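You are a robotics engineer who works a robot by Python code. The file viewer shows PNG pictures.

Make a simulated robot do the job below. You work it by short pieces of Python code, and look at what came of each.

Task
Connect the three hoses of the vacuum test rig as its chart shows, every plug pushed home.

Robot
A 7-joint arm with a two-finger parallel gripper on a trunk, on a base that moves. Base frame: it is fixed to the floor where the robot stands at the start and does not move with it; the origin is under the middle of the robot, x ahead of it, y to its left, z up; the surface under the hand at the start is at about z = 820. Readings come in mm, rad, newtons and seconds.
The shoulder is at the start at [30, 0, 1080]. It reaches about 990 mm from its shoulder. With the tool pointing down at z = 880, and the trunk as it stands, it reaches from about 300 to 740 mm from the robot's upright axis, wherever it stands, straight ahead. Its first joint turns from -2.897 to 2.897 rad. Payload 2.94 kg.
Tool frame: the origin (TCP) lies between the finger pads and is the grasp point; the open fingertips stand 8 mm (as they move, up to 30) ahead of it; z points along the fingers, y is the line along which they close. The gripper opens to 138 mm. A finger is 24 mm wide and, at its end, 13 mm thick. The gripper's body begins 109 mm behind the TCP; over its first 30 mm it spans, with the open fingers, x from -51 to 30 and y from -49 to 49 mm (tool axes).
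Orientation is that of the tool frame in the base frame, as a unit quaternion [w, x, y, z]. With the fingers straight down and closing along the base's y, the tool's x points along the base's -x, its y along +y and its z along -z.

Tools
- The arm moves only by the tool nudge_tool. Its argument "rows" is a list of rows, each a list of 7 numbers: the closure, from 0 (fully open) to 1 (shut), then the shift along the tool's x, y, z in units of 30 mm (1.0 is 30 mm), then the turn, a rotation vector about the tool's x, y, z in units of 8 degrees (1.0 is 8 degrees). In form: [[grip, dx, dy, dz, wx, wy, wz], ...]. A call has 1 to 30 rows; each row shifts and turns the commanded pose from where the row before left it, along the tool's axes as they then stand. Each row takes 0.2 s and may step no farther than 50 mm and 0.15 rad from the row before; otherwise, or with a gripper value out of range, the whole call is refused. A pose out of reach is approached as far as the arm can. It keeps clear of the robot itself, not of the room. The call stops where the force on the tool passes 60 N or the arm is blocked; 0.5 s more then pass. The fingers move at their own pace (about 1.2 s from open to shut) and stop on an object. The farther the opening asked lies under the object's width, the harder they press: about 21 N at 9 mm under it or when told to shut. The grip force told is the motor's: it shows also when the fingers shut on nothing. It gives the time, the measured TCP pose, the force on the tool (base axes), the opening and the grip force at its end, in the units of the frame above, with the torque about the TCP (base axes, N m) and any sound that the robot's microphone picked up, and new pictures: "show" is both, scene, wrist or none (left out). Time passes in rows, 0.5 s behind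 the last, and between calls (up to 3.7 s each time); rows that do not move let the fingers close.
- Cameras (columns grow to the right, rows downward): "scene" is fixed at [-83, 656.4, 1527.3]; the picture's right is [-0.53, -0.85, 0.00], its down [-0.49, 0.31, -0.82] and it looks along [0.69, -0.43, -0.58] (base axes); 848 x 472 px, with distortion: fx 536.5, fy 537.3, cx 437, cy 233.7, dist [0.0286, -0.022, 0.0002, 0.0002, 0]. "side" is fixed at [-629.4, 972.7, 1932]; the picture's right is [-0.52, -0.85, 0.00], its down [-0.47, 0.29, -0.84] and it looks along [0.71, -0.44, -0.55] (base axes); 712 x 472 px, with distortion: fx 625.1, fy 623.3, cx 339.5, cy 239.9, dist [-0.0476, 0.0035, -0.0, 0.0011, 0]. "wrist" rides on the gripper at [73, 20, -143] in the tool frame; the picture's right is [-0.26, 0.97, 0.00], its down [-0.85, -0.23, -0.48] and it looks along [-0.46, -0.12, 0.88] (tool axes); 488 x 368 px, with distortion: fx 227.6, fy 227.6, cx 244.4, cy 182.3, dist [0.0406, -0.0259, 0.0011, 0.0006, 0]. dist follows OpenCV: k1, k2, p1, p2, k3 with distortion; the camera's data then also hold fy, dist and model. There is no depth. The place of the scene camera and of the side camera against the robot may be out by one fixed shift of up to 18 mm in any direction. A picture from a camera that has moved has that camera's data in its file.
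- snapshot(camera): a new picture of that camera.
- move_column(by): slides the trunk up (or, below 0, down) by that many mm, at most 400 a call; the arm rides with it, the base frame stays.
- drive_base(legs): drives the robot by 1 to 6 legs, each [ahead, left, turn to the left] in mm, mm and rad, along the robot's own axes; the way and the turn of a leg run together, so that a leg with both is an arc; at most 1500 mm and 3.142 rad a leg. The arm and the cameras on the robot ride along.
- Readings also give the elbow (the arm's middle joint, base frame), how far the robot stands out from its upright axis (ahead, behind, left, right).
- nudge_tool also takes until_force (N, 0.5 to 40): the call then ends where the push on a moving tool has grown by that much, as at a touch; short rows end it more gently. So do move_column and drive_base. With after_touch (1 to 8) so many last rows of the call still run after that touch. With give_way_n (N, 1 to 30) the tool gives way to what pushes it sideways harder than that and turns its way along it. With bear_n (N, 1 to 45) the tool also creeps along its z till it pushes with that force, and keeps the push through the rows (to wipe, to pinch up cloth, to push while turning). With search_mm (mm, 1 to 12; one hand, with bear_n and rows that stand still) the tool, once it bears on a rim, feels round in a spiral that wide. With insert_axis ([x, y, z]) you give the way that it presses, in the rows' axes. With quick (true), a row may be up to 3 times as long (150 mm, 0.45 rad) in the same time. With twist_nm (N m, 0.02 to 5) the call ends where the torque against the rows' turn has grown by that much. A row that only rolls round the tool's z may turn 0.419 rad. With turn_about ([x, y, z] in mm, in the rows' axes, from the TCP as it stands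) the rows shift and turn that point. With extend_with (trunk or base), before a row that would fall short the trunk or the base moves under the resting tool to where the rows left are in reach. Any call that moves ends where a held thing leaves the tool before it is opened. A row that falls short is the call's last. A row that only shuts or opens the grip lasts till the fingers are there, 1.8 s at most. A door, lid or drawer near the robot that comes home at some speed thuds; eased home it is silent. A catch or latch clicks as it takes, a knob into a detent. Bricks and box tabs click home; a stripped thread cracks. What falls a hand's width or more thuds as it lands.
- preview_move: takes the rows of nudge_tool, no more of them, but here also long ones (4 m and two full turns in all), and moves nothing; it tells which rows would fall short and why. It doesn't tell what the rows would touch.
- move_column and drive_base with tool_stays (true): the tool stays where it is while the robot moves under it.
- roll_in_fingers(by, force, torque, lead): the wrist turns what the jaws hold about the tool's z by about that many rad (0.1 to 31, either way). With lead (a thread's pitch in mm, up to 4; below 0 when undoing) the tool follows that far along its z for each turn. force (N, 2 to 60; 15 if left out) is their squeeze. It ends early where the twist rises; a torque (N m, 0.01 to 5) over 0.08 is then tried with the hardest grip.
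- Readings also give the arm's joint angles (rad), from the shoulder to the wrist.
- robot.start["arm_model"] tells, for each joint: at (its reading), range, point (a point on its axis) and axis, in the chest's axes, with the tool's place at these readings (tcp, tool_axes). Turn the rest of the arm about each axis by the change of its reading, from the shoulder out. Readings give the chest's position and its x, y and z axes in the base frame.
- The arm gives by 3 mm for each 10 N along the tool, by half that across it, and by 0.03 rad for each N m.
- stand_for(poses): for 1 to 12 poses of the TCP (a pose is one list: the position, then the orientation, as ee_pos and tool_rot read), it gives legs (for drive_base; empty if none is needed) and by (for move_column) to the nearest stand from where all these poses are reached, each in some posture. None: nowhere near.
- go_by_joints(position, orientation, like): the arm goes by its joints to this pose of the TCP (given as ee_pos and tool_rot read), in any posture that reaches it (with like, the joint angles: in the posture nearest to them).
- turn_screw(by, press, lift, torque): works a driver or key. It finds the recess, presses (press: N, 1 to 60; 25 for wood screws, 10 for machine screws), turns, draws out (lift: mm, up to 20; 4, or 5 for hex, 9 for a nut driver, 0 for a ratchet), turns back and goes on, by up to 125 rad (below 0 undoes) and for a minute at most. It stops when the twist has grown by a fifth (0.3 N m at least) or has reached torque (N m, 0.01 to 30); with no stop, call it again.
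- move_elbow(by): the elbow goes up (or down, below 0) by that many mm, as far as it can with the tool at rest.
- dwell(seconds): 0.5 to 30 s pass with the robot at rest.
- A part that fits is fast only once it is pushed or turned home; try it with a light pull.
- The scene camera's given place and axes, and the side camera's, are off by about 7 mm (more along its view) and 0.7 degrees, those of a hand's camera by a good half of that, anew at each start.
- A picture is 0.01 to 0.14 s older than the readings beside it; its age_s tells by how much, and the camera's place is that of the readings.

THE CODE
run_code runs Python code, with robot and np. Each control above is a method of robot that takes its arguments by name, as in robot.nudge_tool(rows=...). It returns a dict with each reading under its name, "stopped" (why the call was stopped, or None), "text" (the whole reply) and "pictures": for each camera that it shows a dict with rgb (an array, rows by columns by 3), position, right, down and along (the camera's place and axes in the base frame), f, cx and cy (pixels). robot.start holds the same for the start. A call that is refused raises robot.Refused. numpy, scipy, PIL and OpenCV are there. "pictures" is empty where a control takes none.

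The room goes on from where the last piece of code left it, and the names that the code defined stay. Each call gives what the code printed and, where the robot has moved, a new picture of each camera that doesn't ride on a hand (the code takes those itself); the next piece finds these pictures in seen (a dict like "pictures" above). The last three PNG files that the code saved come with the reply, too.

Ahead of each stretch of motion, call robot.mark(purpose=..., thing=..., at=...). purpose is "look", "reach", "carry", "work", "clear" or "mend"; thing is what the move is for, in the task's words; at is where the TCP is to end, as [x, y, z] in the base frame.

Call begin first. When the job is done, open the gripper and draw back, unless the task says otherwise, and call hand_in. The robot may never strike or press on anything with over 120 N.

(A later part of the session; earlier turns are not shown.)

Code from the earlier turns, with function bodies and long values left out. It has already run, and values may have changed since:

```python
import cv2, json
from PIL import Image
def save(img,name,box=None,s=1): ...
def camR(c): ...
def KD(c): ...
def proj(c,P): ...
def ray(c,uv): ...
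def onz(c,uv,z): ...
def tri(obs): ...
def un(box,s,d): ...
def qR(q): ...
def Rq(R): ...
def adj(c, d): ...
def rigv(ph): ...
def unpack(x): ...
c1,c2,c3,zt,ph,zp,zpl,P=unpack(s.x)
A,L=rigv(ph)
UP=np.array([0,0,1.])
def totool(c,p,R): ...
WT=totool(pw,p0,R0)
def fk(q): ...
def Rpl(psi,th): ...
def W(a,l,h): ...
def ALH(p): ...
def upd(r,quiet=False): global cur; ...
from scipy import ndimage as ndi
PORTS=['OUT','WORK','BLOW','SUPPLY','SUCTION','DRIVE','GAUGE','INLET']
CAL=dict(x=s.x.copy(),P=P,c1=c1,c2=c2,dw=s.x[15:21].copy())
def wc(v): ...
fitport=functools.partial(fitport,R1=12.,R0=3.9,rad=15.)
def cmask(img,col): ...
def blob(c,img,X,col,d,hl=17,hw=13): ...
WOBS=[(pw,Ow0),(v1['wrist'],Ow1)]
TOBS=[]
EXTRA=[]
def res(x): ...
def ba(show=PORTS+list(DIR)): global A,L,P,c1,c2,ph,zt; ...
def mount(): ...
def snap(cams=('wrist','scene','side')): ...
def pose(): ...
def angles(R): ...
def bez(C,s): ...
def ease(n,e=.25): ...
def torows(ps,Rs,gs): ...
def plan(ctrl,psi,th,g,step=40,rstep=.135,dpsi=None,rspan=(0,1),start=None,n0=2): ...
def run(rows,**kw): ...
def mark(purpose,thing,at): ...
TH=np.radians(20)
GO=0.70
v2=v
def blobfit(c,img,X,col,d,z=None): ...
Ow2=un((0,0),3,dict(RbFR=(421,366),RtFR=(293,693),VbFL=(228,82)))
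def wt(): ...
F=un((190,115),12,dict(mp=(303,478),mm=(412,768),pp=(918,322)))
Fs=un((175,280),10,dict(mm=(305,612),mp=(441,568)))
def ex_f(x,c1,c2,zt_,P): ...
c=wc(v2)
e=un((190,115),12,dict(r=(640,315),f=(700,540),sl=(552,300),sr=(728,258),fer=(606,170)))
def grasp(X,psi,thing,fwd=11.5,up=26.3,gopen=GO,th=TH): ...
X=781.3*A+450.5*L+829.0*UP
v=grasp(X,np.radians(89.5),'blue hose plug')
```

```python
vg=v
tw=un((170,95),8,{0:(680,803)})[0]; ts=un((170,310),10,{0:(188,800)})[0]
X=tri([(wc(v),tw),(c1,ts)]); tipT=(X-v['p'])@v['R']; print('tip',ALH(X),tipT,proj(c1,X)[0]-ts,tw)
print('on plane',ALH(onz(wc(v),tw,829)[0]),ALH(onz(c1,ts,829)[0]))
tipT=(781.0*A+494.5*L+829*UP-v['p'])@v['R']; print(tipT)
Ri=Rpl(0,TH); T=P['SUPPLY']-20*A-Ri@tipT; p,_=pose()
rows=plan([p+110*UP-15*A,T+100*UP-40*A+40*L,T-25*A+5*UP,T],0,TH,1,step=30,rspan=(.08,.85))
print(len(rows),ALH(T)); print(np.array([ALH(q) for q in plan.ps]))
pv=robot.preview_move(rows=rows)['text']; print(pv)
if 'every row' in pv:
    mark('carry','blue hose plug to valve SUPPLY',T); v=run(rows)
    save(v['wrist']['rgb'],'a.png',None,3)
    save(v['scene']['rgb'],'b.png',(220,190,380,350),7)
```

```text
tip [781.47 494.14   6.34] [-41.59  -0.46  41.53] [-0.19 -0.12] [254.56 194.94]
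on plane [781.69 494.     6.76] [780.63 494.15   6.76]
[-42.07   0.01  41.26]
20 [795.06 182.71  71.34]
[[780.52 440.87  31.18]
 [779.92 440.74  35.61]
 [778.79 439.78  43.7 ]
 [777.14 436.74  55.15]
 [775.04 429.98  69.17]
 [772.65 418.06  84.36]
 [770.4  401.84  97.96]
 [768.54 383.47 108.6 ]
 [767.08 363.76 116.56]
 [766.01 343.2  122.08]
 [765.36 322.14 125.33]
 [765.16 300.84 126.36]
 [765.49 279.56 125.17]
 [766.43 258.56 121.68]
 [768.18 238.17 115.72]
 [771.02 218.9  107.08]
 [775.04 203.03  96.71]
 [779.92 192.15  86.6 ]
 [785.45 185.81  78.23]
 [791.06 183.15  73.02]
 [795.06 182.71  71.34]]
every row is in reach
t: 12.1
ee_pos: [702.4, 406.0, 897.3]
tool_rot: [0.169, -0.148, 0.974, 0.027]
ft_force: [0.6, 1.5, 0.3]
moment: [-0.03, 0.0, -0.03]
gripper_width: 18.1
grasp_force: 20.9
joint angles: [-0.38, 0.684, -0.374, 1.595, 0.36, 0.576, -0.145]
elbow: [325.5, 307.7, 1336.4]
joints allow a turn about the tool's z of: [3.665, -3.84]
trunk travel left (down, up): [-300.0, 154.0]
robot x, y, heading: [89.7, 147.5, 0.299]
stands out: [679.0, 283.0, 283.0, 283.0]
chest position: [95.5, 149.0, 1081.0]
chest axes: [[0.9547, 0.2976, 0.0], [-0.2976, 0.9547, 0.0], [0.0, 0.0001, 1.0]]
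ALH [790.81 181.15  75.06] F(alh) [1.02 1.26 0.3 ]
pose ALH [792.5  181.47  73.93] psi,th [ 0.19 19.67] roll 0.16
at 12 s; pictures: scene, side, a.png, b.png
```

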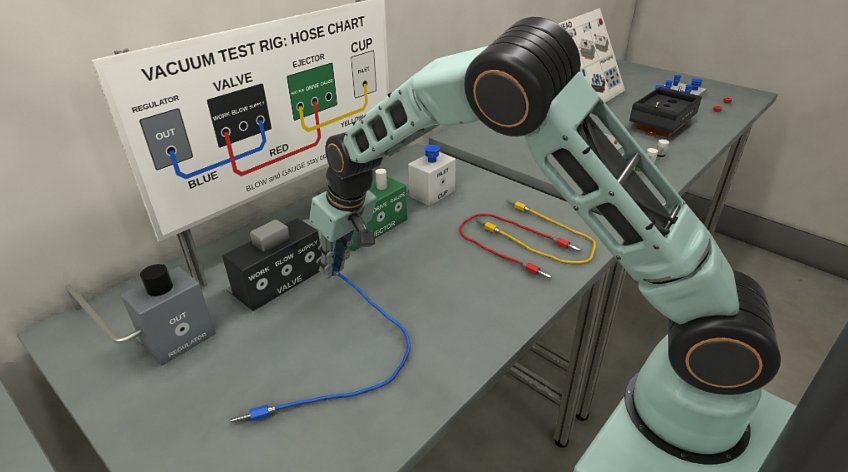

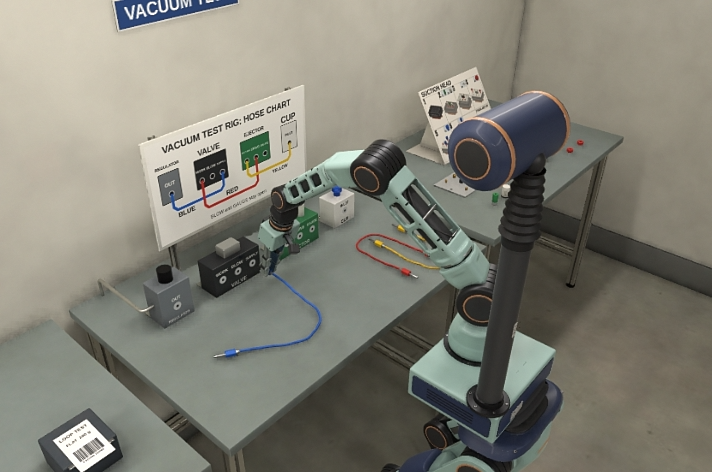

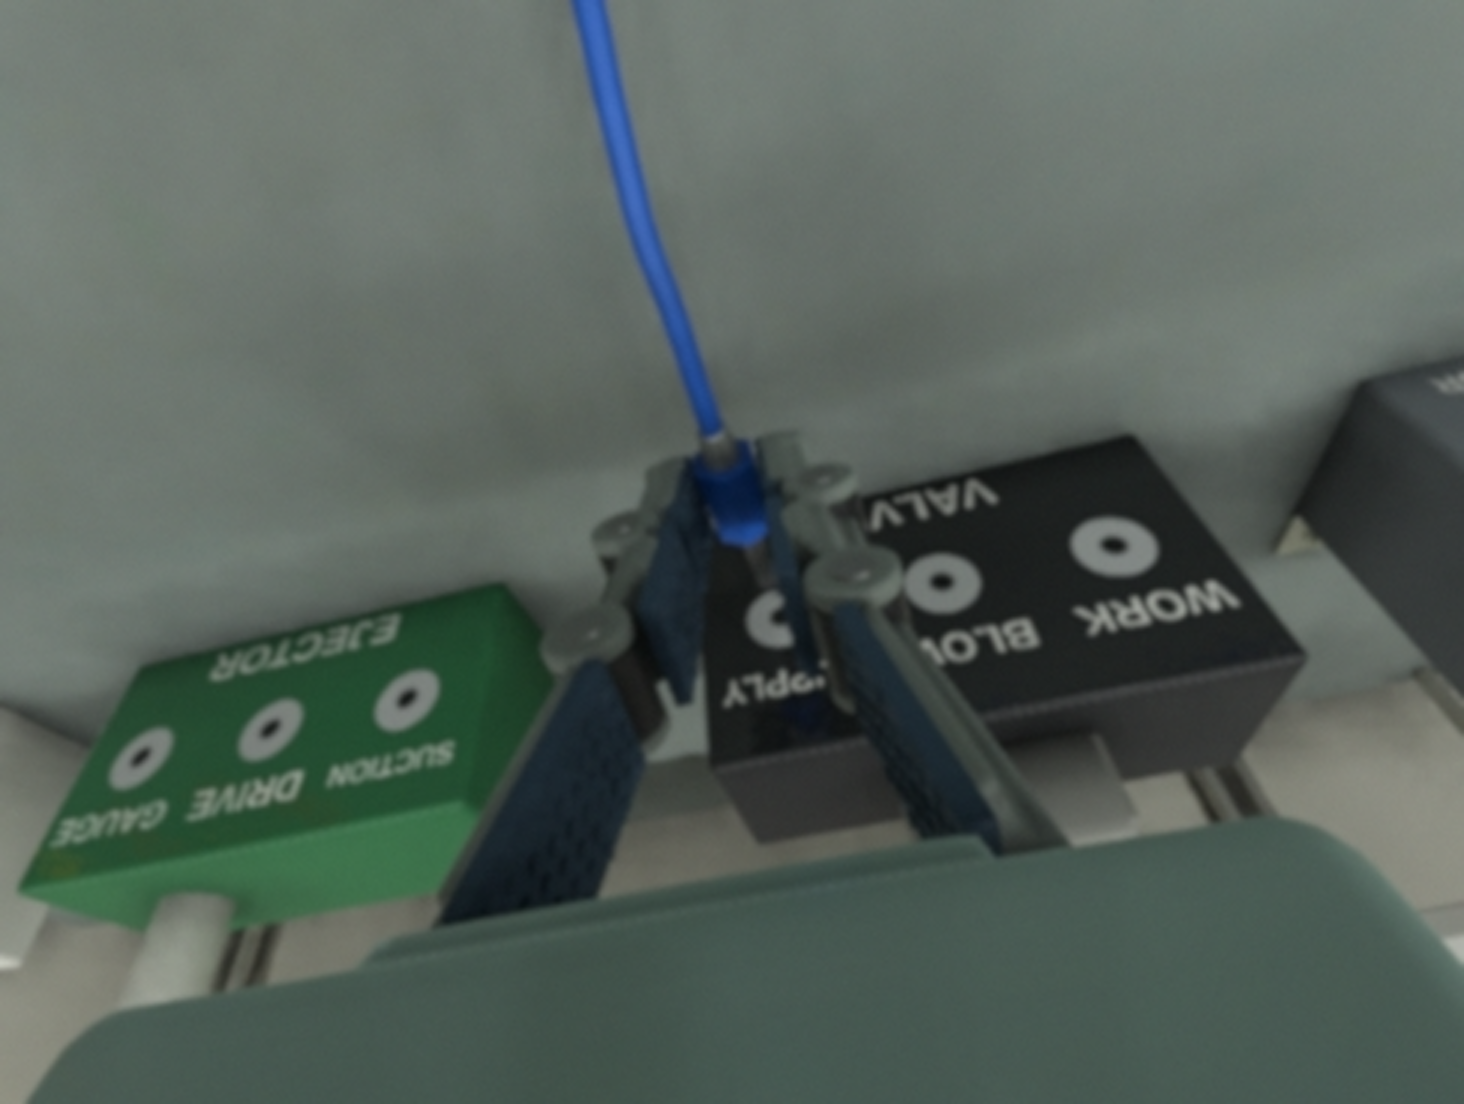

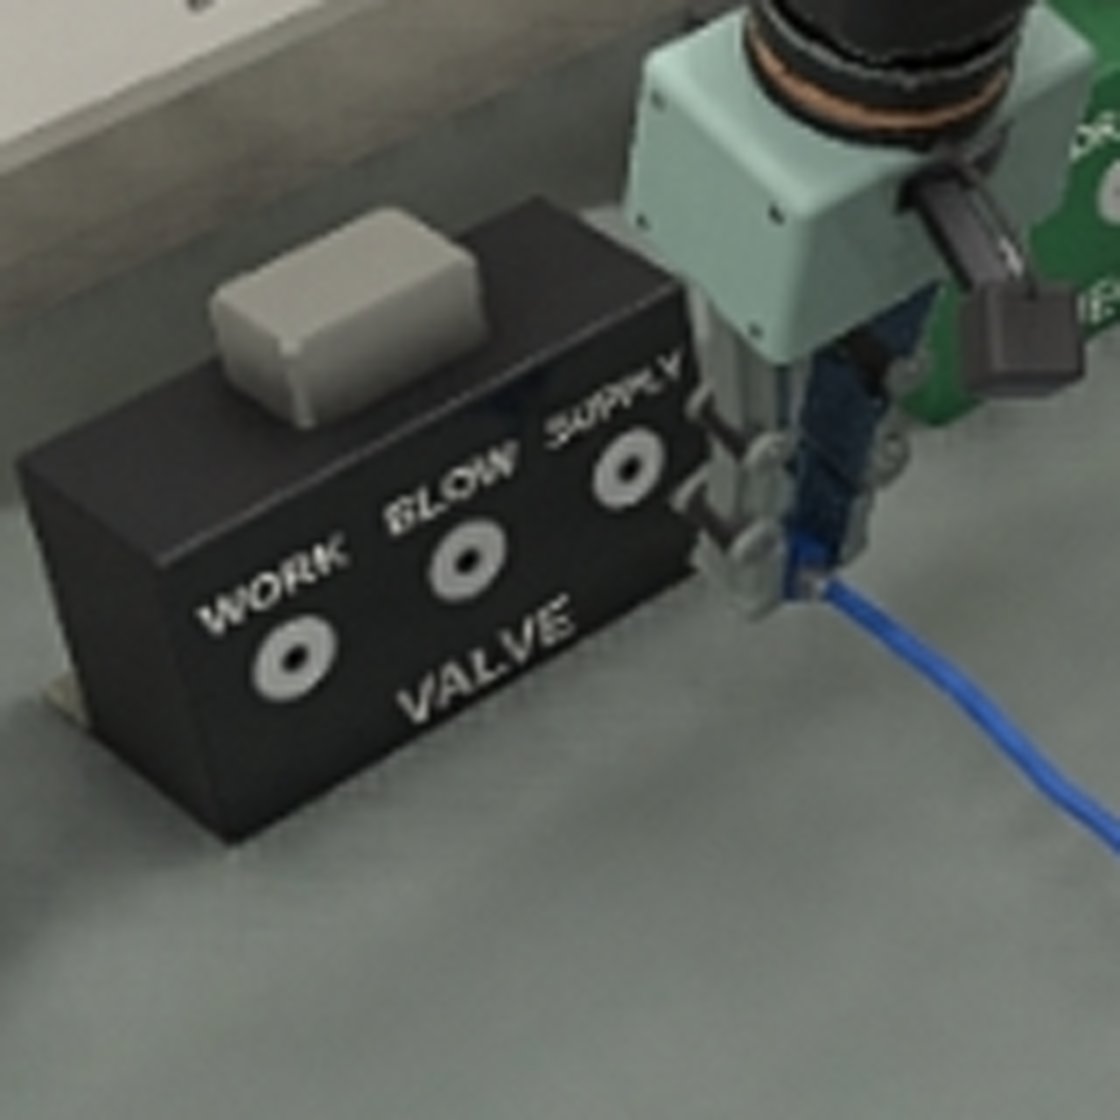

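```python
v3=v; c=wc(v); Ow3={}
for k in['WORK','BLOW','SUCTION','DRIVE','GAUGE']:
    uv,p_,e=fitport(c,v['wrist']['rgb'],P[k],rad=14); Ow3[k]=uv; print(k,p_,round(e,2))
WOBS.append((v['wrist'],Ow3)); ba(PORTS)
def enh(img,gam=.6): return (255*(img/255.)**gam).astype(np.uint8)
def overlay(c,img,box,s,pts,name,gam=.7):
    x0,y0,x1,y1=box; im=cv2.resize(enh(img,gam)[y0:y1,x0:x1],None,fx=s,fy=s,interpolation=cv2.INTER_CUBIC).copy()
    for pl,col in pts:
        q=(proj(c,pl)-[x0,y0]+.5)*s-.5
        if len(q)==1: cv2.circle(im,tuple(int(round(u)) for u in q[0]),3,col,-1)
        else: cv2.polylines(im,[np.round(q*16).astype(np.int32)],False,col,1,cv2.LINE_AA,4)
    if name: Image.fromarray(im).save(name)
    return im
def circ(X,d,r):
    n=np.cross(UP,d); n/=np.linalg.norm(n); u=np.cross(d,n); return np.array([X+r*(np.cos(t)*n+np.sin(t)*u) for t in np.linspace(0,2*np.pi,25)])
def plugwire(tip,d,up=UP):
    n=np.cross(up,d); n/=np.linalg.norm(n); u=np.cross(d,n); out=[]
    hx=lambda X:np.array([X+9*(np.cos(t)*u+np.sin(t)*n) for t in np.linspace(0,2*np.pi,7)])
    f,b=hx(tip-31*d),hx(tip-57*d); out+=[(f,(255,255,0)),(b,(255,255,0))]+[(np.array([f[i],b[i]]),(255,255,0)) for i in(0,1,5)]
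    out+=[(circ(tip-2*d,d,3.5),(255,0,0)),(np.array([tip]),(255,0,0)),(circ(tip-66*d,d,5),(0,255,0))]
    return out
dT=vg['R'].T@L
ims=[]
for vv in(vg,v):
    ims.append(overlay(wc(vv),vv['wrist']['rgb'],(215,130,285,220),10,plugwire(vv['p']+vv['R']@tipT,vv['R']@dT)+[(circ(P['SUPPLY'],A,12),(0,255,255)),(circ(P['SUPPLY'],A,4),(0,255,255))],None))
Image.fromarray(np.hstack(ims)).save('a.png')
save(np.hstack([enh(vv['wrist']['rgb'],.6)[130:220,215:285] for vv in(vg,v)]),'b.png',None,10)
overlay(c1,v['scene']['rgb'],(295,240,365,295),16,plugwire(v['p']+v['R']@tipT,v['R']@dT),'c.png',.6)
print('tip',ALH(v['p']+v['R']@tipT))
```

```text
WORK [-0.03 -1.42  0.9 ] 0.14
BLOW [-0.13 -1.51  0.87] 0.25
SUCTION [-1.37 -1.32  0.86] 0.16
DRIVE [-1.94 -1.35  0.87] 0.14
GAUGE [-2.74 -1.21  0.87] 0.16
cost 49.0 dw [ 0.26  0.98 -0.76 -0.17  0.15 -0.24] zt 821.64 ph 16.93 zp 868.47 zpl 828.65
OUT [697.97 683.46 868.95] [866.76 450.55  47.31]
WORK [743.38 535.15 868.42] [867.02 295.45  46.78]
BLOW [759.28 482.49 868.49] [866.88 240.44  46.84]
SUPPLY [775.34 429.97 868.49] [866.95 185.52  46.85]
SUCTION [816.14 295.79 868.45] [866.9   45.28  46.8 ]
DRIVE [832.11 243.05 868.45] [866.82  -9.83  46.81]
GAUGE [848.07 190.28 868.52] [866.73 -64.96  46.88]
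INLET [893.47  41.26 867.92] [ 866.76 -220.75   46.28]
tip [845.39 184.6   49.84]
at 12 s; pictures: a.png, b.png, c.png
```

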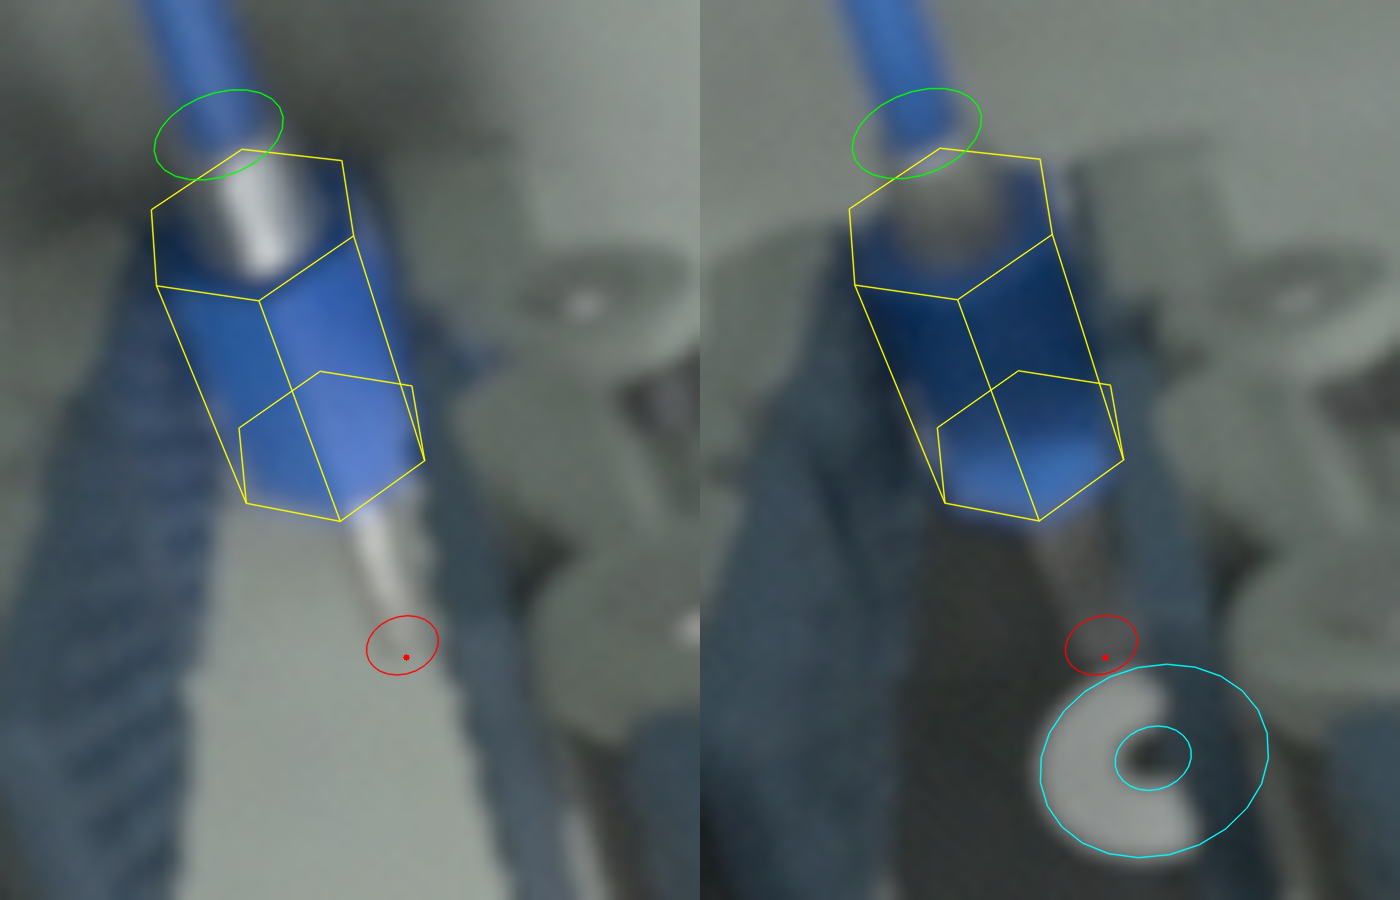

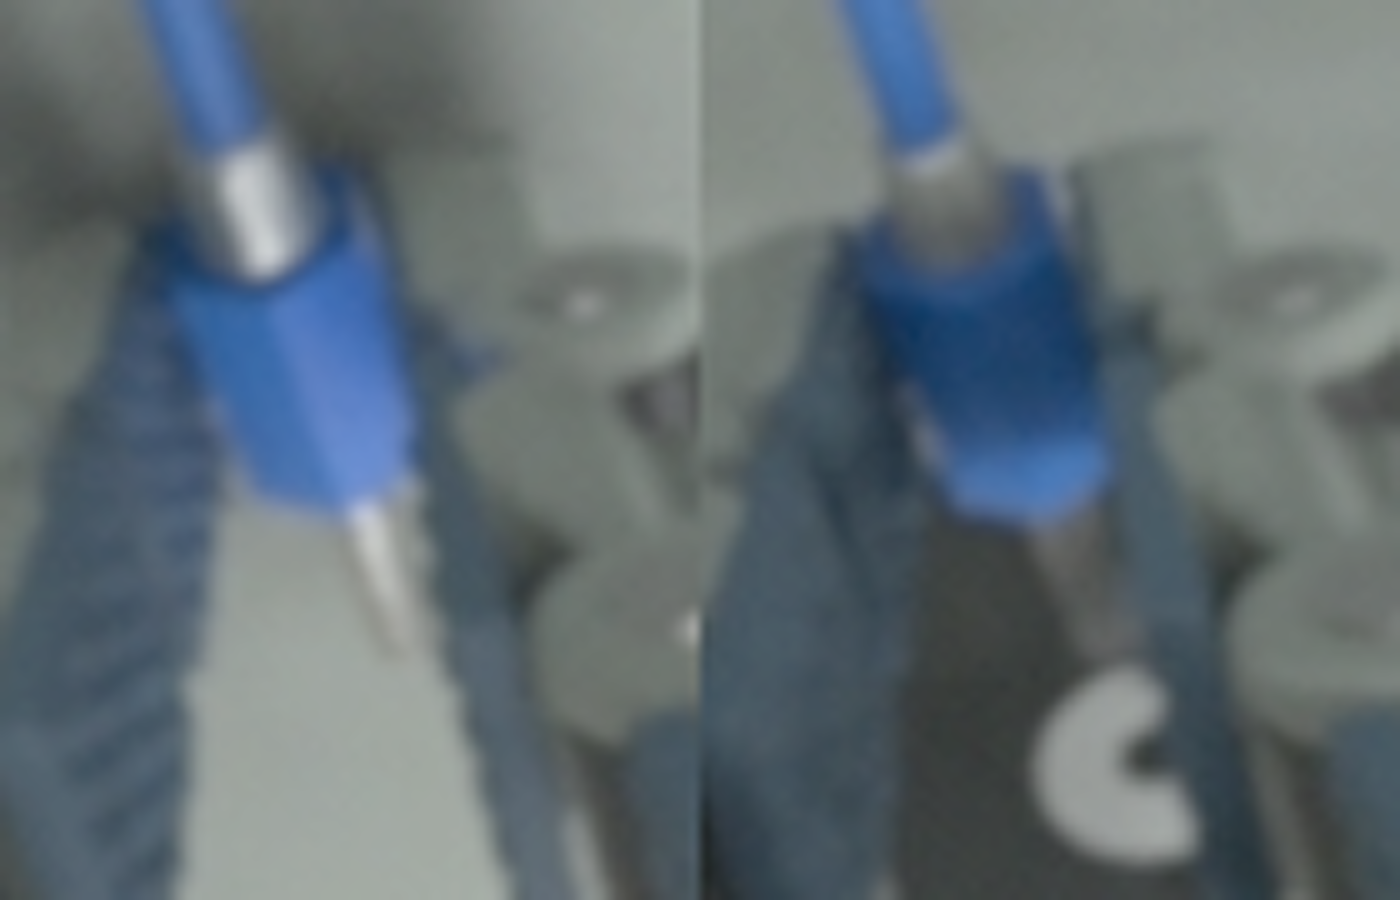

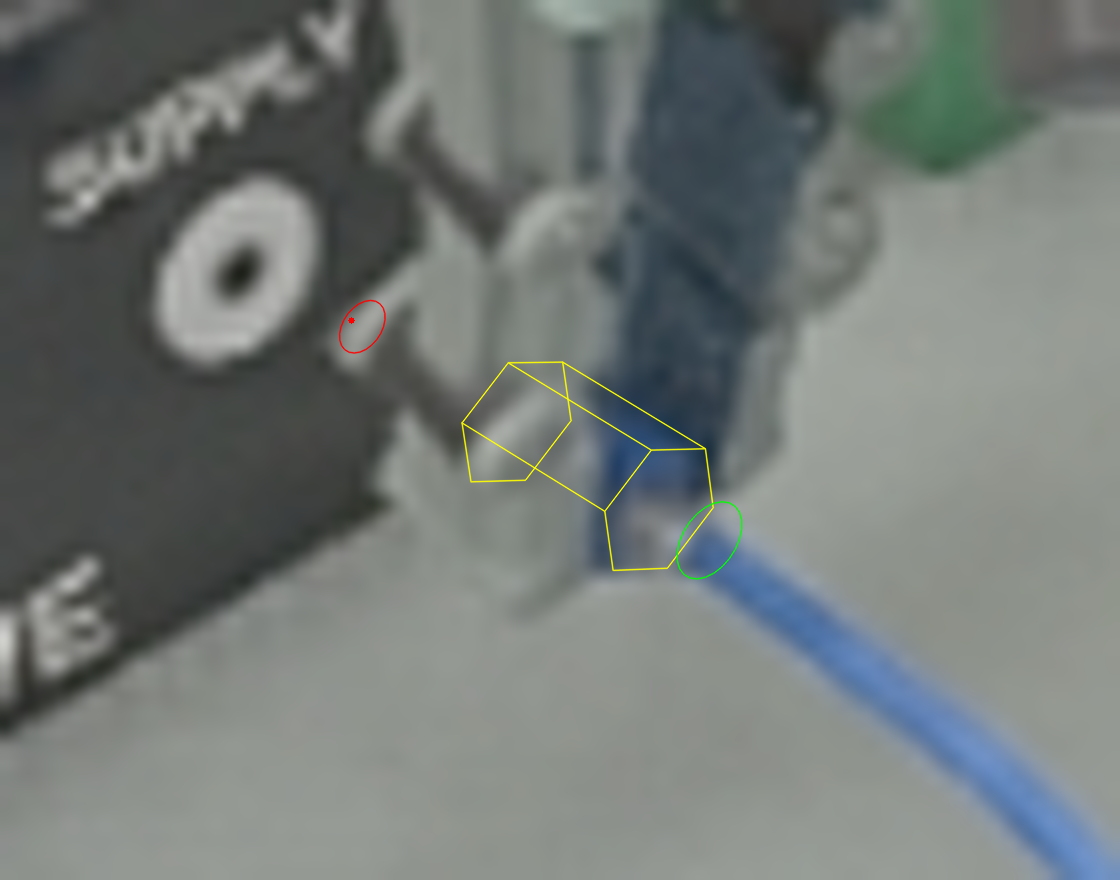

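```python
def axprof(vv,tipT,dT,off=(0,0),ts=np.arange(-80,16,1.)):
    c=wt(); upT=np.cross(np.array([0,1.,0]),dT); upT*=-np.sign(upT[2])
    pts=np.array([tipT+t*dT+off[0]*upT+np.array([0,off[1],0]) for t in ts]); uv=proj(c,pts)
    im=vv['wrist']['rgb'].astype(float)
    return np.stack([ndi.map_coordinates(im[...,i],[uv[:,1],uv[:,0]],order=1) for i in range(3)],1)
ts=np.arange(-80,16,1.)
pa,pb=axprof(vg,tipT,dT),axprof(v3,tipT,dT)
for t,a_,b_ in zip(ts,pa,pb):
    if -72<t<-58 or -30<t<-12 or t>-4: print(t,a_.round(),(a_[2]-a_[0]).round(),'|',b_.round(),(b_[2]-b_[0]).round())
ws=np.mean([robot.snapshot(camera='wrist')['pictures']['wrist']['rgb'].astype(float) for i in range(4)],0)
save(np.clip((ws[170:215,235:275]-20)*2.2,0,255).astype(np.uint8),'a.png',None,20)
```

```text
-71.0 [ 39.  70. 132.] 94.0 | [ 28.  64. 128.] 100.0
-70.0 [ 38.  69. 130.] 91.0 | [ 26.  62. 125.] 99.0
-69.0 [ 39.  68. 128.] 89.0 | [ 27.  61. 123.] 97.0
-68.0 [ 38.  66. 124.] 87.0 | [ 26.  59. 119.] 93.0
-67.0 [ 37.  64. 122.] 85.0 | [ 26.  58. 115.] 89.0
-66.0 [ 38.  63. 116.] 78.0 | [ 27.  56. 107.] 80.0
-65.0 [ 44.  65. 109.] 65.0 | [ 39.  62. 103.] 64.0
-64.0 [ 65.  80. 110.] 45.0 | [ 67.  81. 109.] 42.0
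-63.0 [ 98. 107. 123.] 25.0 | [ 91. 100. 113.] 22.0
-62.0 [127. 133. 140.] 14.0 | [90. 96. 98.] 8.0
-61.0 [150. 156. 160.] 9.0 | [77. 81. 79.] 2.0
-60.0 [154. 159. 163.] 9.0 | [68. 73. 69.] 1.0
-59.0 [152. 158. 161.] 9.0 | [63. 67. 64.] 2.0
-29.0 [ 53.  91. 174.] 121.0 | [ 25.  61. 124.] 99.0
-28.0 [ 53.  91. 174.] 121.0 | [ 28.  67. 135.] 107.0
-27.0 [ 52.  91. 173.] 121.0 | [ 30.  71. 142.] 112.0
-26.0 [ 53.  91. 173.] 120.0 | [ 32.  73. 146.] 114.0
-25.0 [ 58.  93. 172.] 115.0 | [ 35.  75. 147.] 112.0
-24.0 [ 66.  97. 169.] 103.0 | [ 40.  76. 143.] 103.0
-23.0 [ 85. 109. 169.] 84.0 | [ 45.  74. 133.] 89.0
-22.0 [107. 125. 169.] 62.0 | [ 48.  71. 117.] 69.0
-21.0 [126. 138. 166.] 40.0 | [51. 66. 98.] 47.0
-20.0 [134. 142. 155.] 21.0 | [52. 60. 78.] 26.0
-19.0 [138. 143. 148.] 9.0 | [52. 57. 65.] 13.0
-18.0 [144. 148. 147.] 2.0 | [51. 54. 56.] 5.0
-17.0 [149. 153. 148.] -1.0 | [50. 52. 51.] 1.0
-16.0 [146. 149. 144.] -2.0 | [49. 51. 49.] -1.0
-15.0 [144. 147. 141.] -2.0 | [48. 49. 47.] -1.0
-14.0 [142. 145. 139.] -3.0 | [45. 46. 44.] -1.0
-13.0 [141. 144. 138.] -3.0 | [43. 45. 43.] -0.0
-3.0 [117. 120. 113.] -4.0 | [50. 52. 51.] 1.0
-2.0 [114. 117. 110.] -4.0 | [50. 51. 51.] 1.0
-1.0 [114. 117. 110.] -3.0 | [48. 49. 49.] 2.0
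0.0 [114. 119. 112.] -3.0 | [46. 49. 48.] 2.0
1.0 [117. 123. 116.] -2.0 | [49. 51. 51.] 2.0
2.0 [119. 125. 118.] -0.0 | [61. 64. 64.] 2.0
3.0 [120. 127. 120.] 0.0 | [78. 81. 80.] 2.0
4.0 [119. 128. 121.] 1.0 | [93. 97. 95.] 2.0
5.0 [118. 127. 120.] 2.0 | [102. 107. 105.] 2.0
6.0 [118. 127. 119.] 1.0 | [108. 112. 110.] 2.0
7.0 [119. 128. 120.] 1.0 | [110. 115. 112.] 2.0
8.0 [119. 128. 120.] 1.0 | [112. 118. 114.] 2.0
9.0 [119. 129. 119.] 0.0 | [113. 119. 115.] 2.0
10.0 [119. 129. 119.] 0.0 | [111. 117. 113.] 2.0
11.0 [119. 129. 119.] 1.0 | [105. 110. 107.] 2.0
12.0 [119. 129. 120.] 1.0 | [94. 98. 96.] 2.0
13.0 [119. 129. 119.] 0.0 | [78. 82. 80.] 2.0
14.0 [119. 129. 119.] 0.0 | [59. 63. 61.] 2.0
15.0 [120. 129. 120.] 0.0 | [42. 46. 44.] 2.0
at 12 s; pictures: a.png
```

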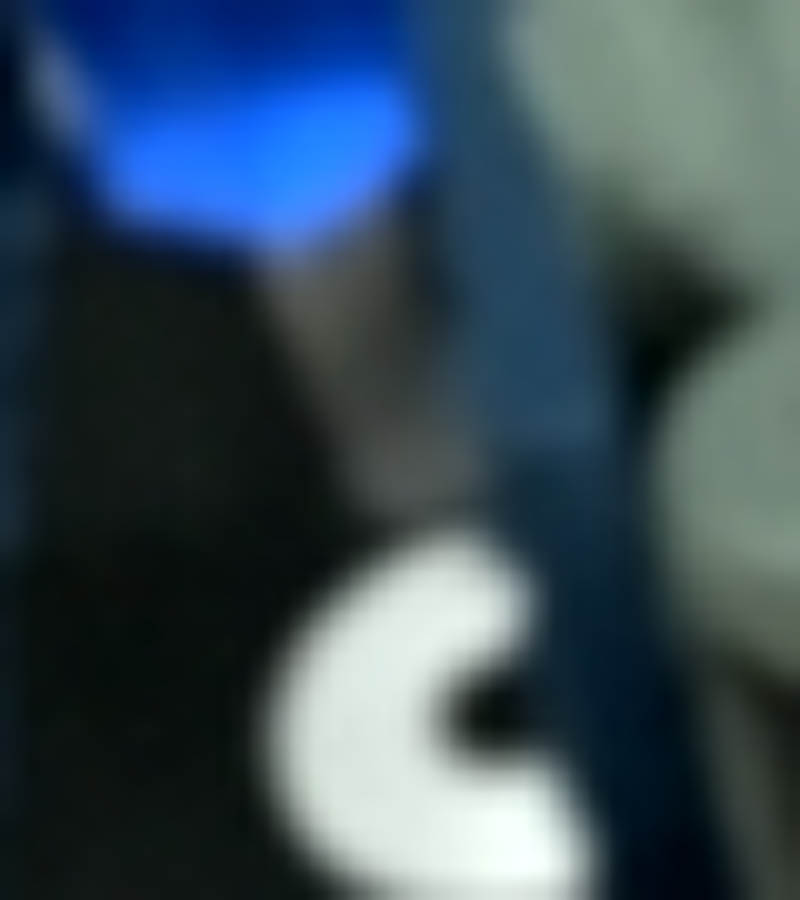

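```python
Xt=onz(wc(vg),tw,828.65)[0]; print((Xt-vg['p'])@vg['R'],tipT)
tipT=0.5*((Xt-vg['p'])@vg['R']+tipT); tipT[1]=((Xt-vg['p'])@vg['R'])[1]*.5
def portseen(v,k):
    c=wc(v); img=v['wrist']['rgb']; f=img.astype(float)
    mask=~ndi.binary_dilation((f[...,2]-f[...,0])>9,iterations=1)
    q=np.indices(mask.shape)[::-1].reshape(2,-1).T
    uv,p_,e=fitport(c,img,P[k],rad=14,mask=mask); return P[k]+p_[0]*L+p_[1]*UP,p_,e
print(portseen(v,'SUPPLY'))
def feed(X,tipT,dT,depth=12,g=1,fine=1.5,near=3,th=TH):
    # rows: line up on the way to `near` mm before the face, then straight in
    R1=Rpl(0,th); 
    T=X-near*A-R1@tipT; rows=plan([T-7*A,T],0,th,g,step=5.5,rspan=(0,.7))
    a=R1.T@A/30; n=int(np.ceil((near+depth)/fine))
    return rows+[[g]+[float(u) for u in a*(near+depth)/n]+[0,0,0]]*n,T
print('plug dir now',np.array([v['R']@dT@A,v['R']@dT@L,(v['R']@dT)[2]])*57.3)
rows,T=feed(P['SUPPLY']+.3*UP,tipT,dT); print(len(rows))
mark('work','blue hose plug into valve SUPPLY',T+34*A)
v=run(rows,until_force=5)
print('tip',ALH(v['p']+v['R']@tipT)-ALH(P['SUPPLY']))
def look(v,k,name='a.png'):
    X=P[k]; ims=[]
    w_=[(circ(X,A,12),(0,255,255))]
    ims.append(cv2.resize(enh(v['wrist']['rgb'])[130:220,215:285],None,fx=10,fy=10,interpolation=cv2.INTER_CUBIC))
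    u=proj(c1,X)[0].astype(int); ims.append(cv2.resize(enh(v['scene']['rgb'])[u[1]-30:u[1]+45,u[0]-25:u[0]+45],None,fx=12,fy=12,interpolation=cv2.INTER_CUBIC))
    Image.fromarray(np.hstack(ims)).save(name)
look(v,'SUPPLY')
```

```text
[-41.73  -0.5   41.51] [-42.07   0.01  41.26]
(array([775.53, 429.32, 868.44]), array([-0.68, -0.06,  1.98]), np.float64(0.4241401232017343))
plug dir now [57.3   0.69 -0.29]
15
t: 14.5
ee_pos: [721.8, 413.7, 892.4]
tool_rot: [0.173, -0.145, 0.974, 0.025]
ft_force: [-1.5, -0.2, 0.1]
moment: [-0.05, 0.0, -0.03]
gripper_width: 18.1
grasp_force: 20.6
joint angles: [-0.375, 0.738, -0.377, 1.515, 0.356, 0.6, -0.12]
elbow: [339.1, 316.2, 1323.2]
joints allow a turn about the tool's z of: [3.665, -3.84]
trunk travel left (down, up): [-300.0, 153.0]
robot x, y, heading: [89.8, 147.5, 0.299]
stands out: [700.0, 283.0, 283.0, 283.0]
chest position: [95.5, 149.0, 1081.0]
chest axes: [[0.9547, 0.2975, 0.0002], [-0.2975, 0.9547, 0.0], [-0.0002, 0.0, 1.0]]
stopped in row 9: the force on the tool changed by as much as was asked; the commanded pose now lies on the row's line, as far along as the tool got
ALH [811.   185.55  70.76] F(alh) [-1.49  0.25  0.1 ]
pose ALH [812.17 186.25  70.08] psi,th [-0.06 20.05] roll -0.11
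tip [-1.23  0.38 -1.28]
at 15 s; pictures: scene, side, a.png
```

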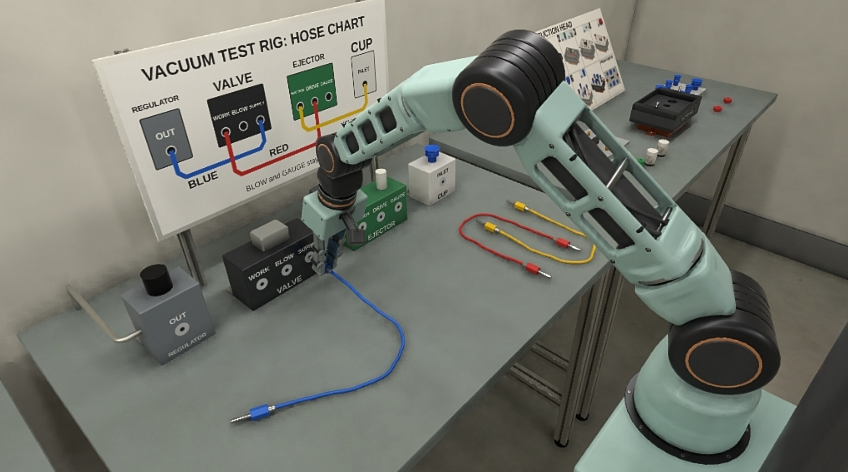

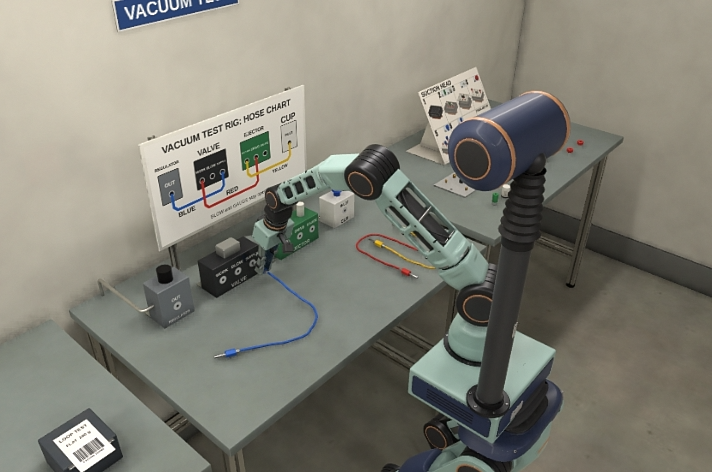

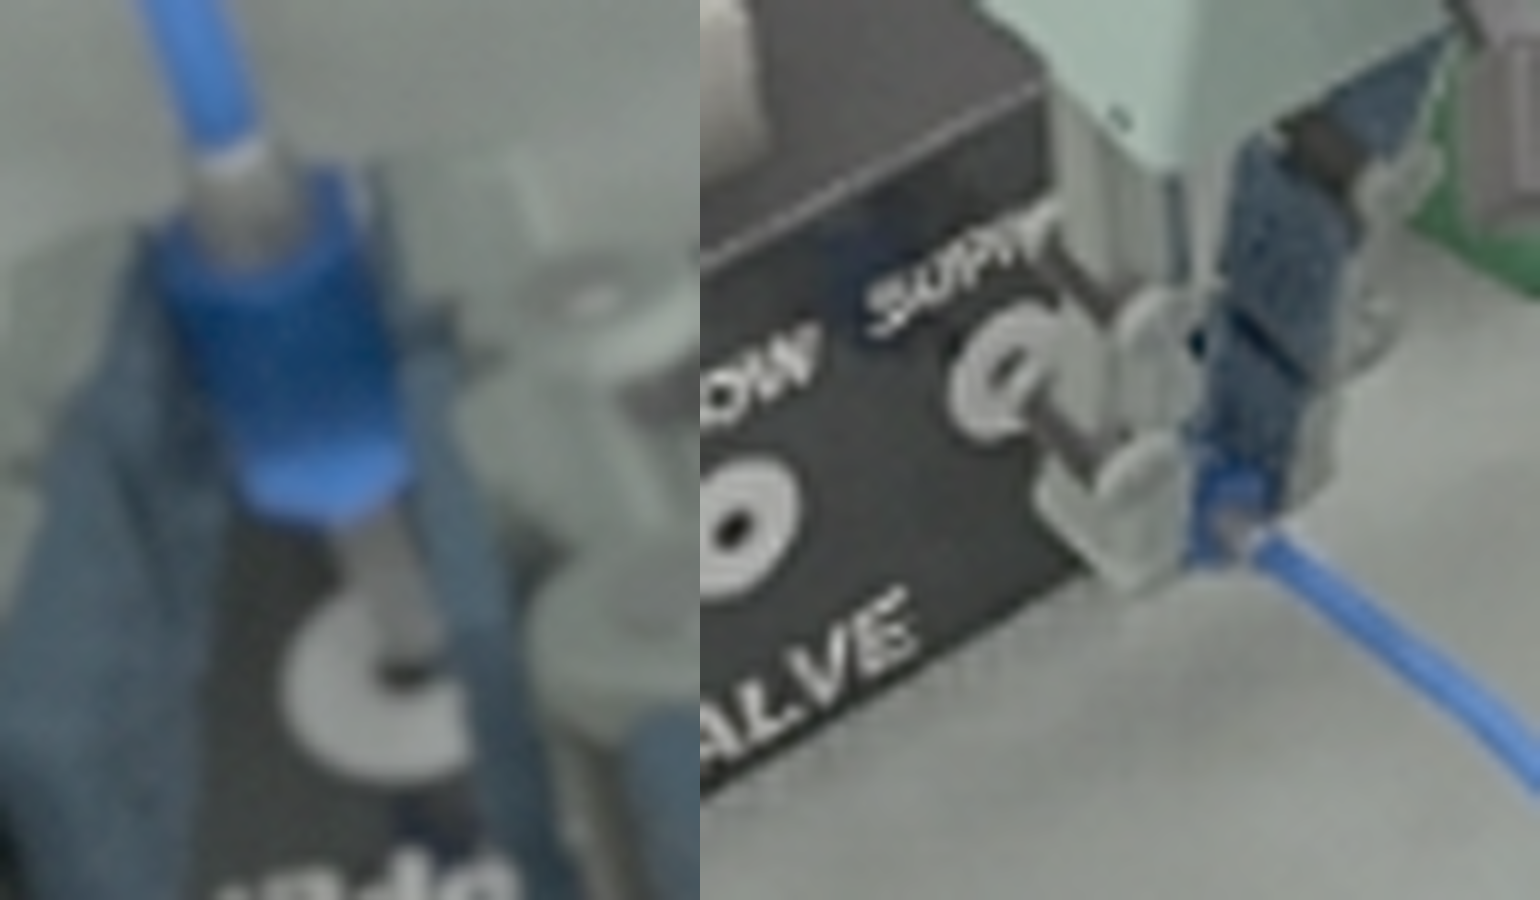

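```python
def wavg(n=5): return np.mean([robot.snapshot(camera='wrist')['pictures']['wrist']['rgb'].astype(float) for i in range(n)],0)
def facepatch(c,img,X,r=20,s=20):
    g=np.arange(-r,r,1/s); ll,zz=np.meshgrid(-g,-g); uv=proj(c,X+ll.reshape(-1,1)*L+zz.reshape(-1,1)*UP)
    im=cv2.remap(img.astype(np.float32),uv[:,0].reshape(ll.shape).astype(np.float32),uv[:,1].reshape(ll.shape).astype(np.float32),cv2.INTER_CUBIC)
    im=np.clip((im-10)*255/(np.percentile(im,98)-10+1e-6),0,255).astype(np.uint8); im2=im.copy()
    for rr in(4,12): cv2.circle(im2,(r*s,r*s),rr*s,(0,255,255),1)
    return im,im2
ws=wavg(); im,im2=facepatch(wc(v),ws,P['SUPPLY'])
def tofp(c,Xs,X,r=20,s=20):
    d=np.atleast_2d(Xs)-c['position']; Q=c['position']+d*(((X-c['position'])@A)/(d@A))[:,None]-X
    return np.c_[(r-Q@L)*s,(r-Q[:,2])*s]
tp=v['p']+v['R']@tipT
cv2.polylines(im2,[tofp(wc(v),circ(tp,A,3),P['SUPPLY']).astype(np.int32)],False,(255,0,0),1)
Image.fromarray(np.hstack([im,im2])).save('a.png')
for k in['WORK','BLOW','SUCTION','DRIVE']: print(k,fitport(wc(v),ws,P[k],rad=14)[1:])
```

```text
WORK (array([ 0.47, -0.21,  0.91]), np.float64(0.1361061319278905))
BLOW (array([ 0.68, -0.23,  0.89]), np.float64(0.19375184240755897))
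SUCTION (array([ 1.34, -0.49,  0.9 ]), np.float64(0.13574893066096996))
DRIVE (array([ 1.49, -0.54,  0.9 ]), np.float64(0.1388051830950485))
at 15 s; pictures: a.png
```

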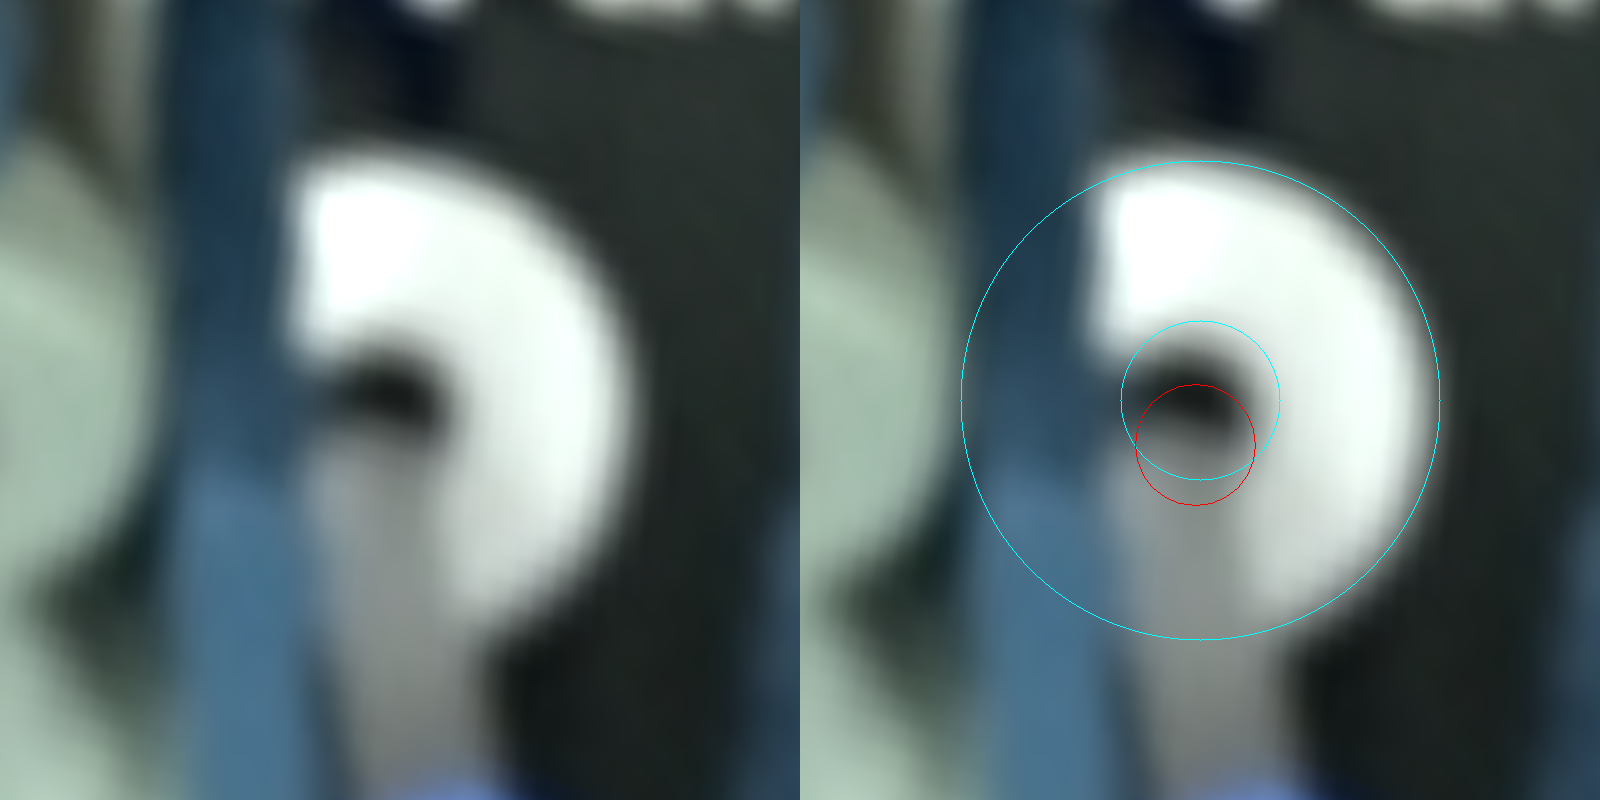

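```python
def wrow(dw,g=1,R=None):
    R=pose()[1] if R is None else R
    return [float(g)]+[float(u) for u in R.T@np.array(dw,float)/30]+[0,0,0]
v4=v
rows=[wrow(-.6*A+1.6*UP-.2*L),wrow(1.2*UP-.2*L)]+[wrow(1.5*A)]*10
v=run(rows,until_force=6)
print('tip',ALH(v['p']+v['R']@tipT)-ALH(P['SUPPLY'])); look(v,'SUPPLY')
```

```text
t: 17.3
ee_pos: [735.5, 418.1, 895.0]
tool_rot: [0.172, -0.143, 0.974, 0.025]
ft_force: [-3.6, 1.2, -0.6]
moment: [0.05, 0.09, 0.05]
gripper_width: 18.1
grasp_force: 20.8
joint angles: [-0.36, 0.766, -0.377, 1.449, 0.356, 0.637, -0.113]
elbow: [345.8, 314.6, 1317.5]
joints allow a turn about the tool's z of: [3.491, -3.665]
trunk travel left (down, up): [-300.0, 153.0]
robot x, y, heading: [89.7, 147.5, 0.299]
stands out: [713.0, 283.0, 283.0, 283.0]
chest position: [95.4, 149.1, 1081.0]
chest axes: [[0.9547, 0.2976, 0.0002], [-0.2976, 0.9547, -0.0001], [-0.0002, 0.0001, 1.0]]
ALH [825.38 185.77  73.36] F(alh) [-3.09  2.2  -0.6 ]
pose ALH [826.04 185.45  73.43] psi,th [-0.16 19.99] roll -0.11
tip [12.61 -0.52  2.02]
at 17 s; pictures: scene, side, a.png
```

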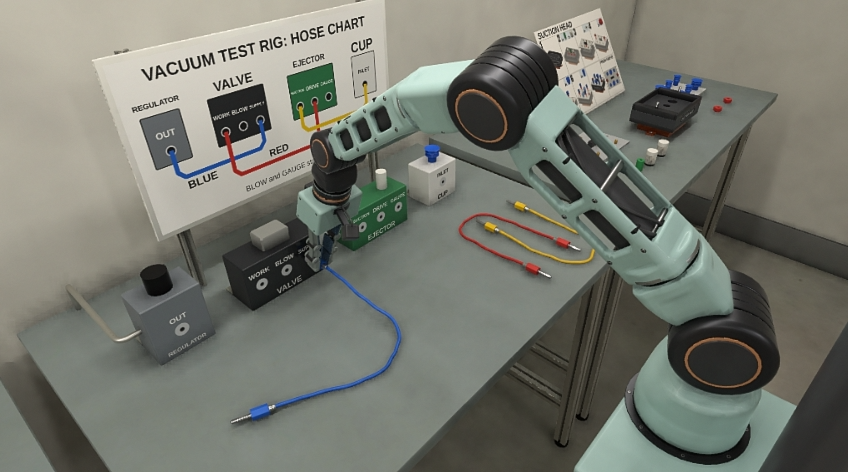

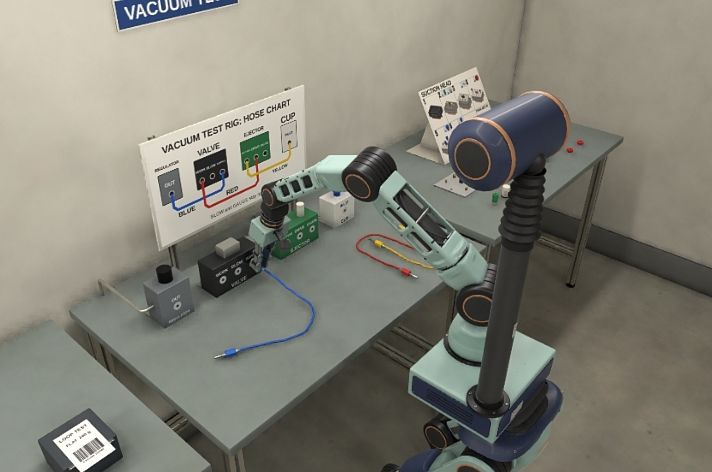

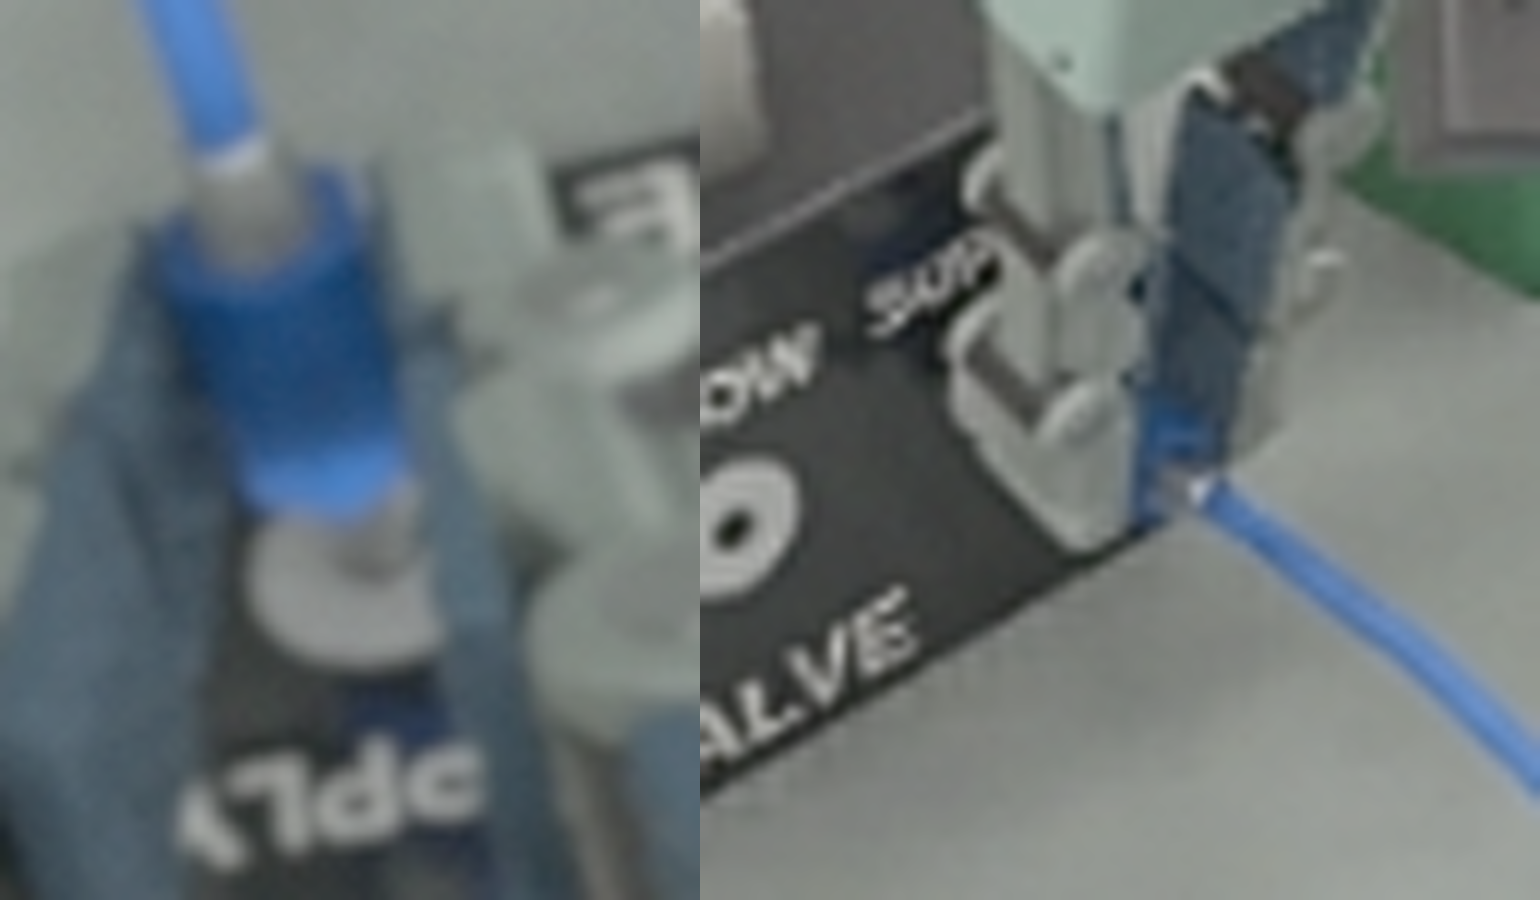

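```python
rows=[wrow(1.5*A+.4*L)]+[wrow(1.5*A)]*13
v=run(rows,until_force=15)
print('tip',ALH(v['p']+v['R']@tipT)-ALH(P['SUPPLY'])); look(v,'SUPPLY')
```

```text
t: 20.4
ee_pos: [750.6, 423.0, 894.2]
tool_rot: [0.168, -0.144, 0.975, 0.024]
ft_force: [-12.8, -1.8, 1.7]
moment: [-0.04, 0.25, 0.04]
gripper_width: 18.1
grasp_force: 20.7
joint angles: [-0.342, 0.817, -0.374, 1.353, 0.353, 0.693, -0.101]
elbow: [357.6, 318.9, 1302.3]
joints allow a turn about the tool's z of: [3.491, -3.665]
trunk travel left (down, up): [-300.0, 153.0]
robot x, y, heading: [89.7, 147.5, 0.299]
stands out: [729.0, 283.0, 283.0, 283.0]
chest position: [92.3, 149.0, 1080.9]
chest axes: [[0.9547, 0.2976, 0.0014], [-0.2976, 0.9547, -0.0001], [-0.0013, -0.0003, 1.0]]
heard: snap
ALH [841.26 186.06  72.56] F(alh) [-12.77   2.01   1.7 ]
pose ALH [841.61 186.27  73.39] psi,th [-0.28 19.44] roll -0.09
tip [27.95  0.2   1.47]
at 20 s; pictures: scene, side, a.png
```

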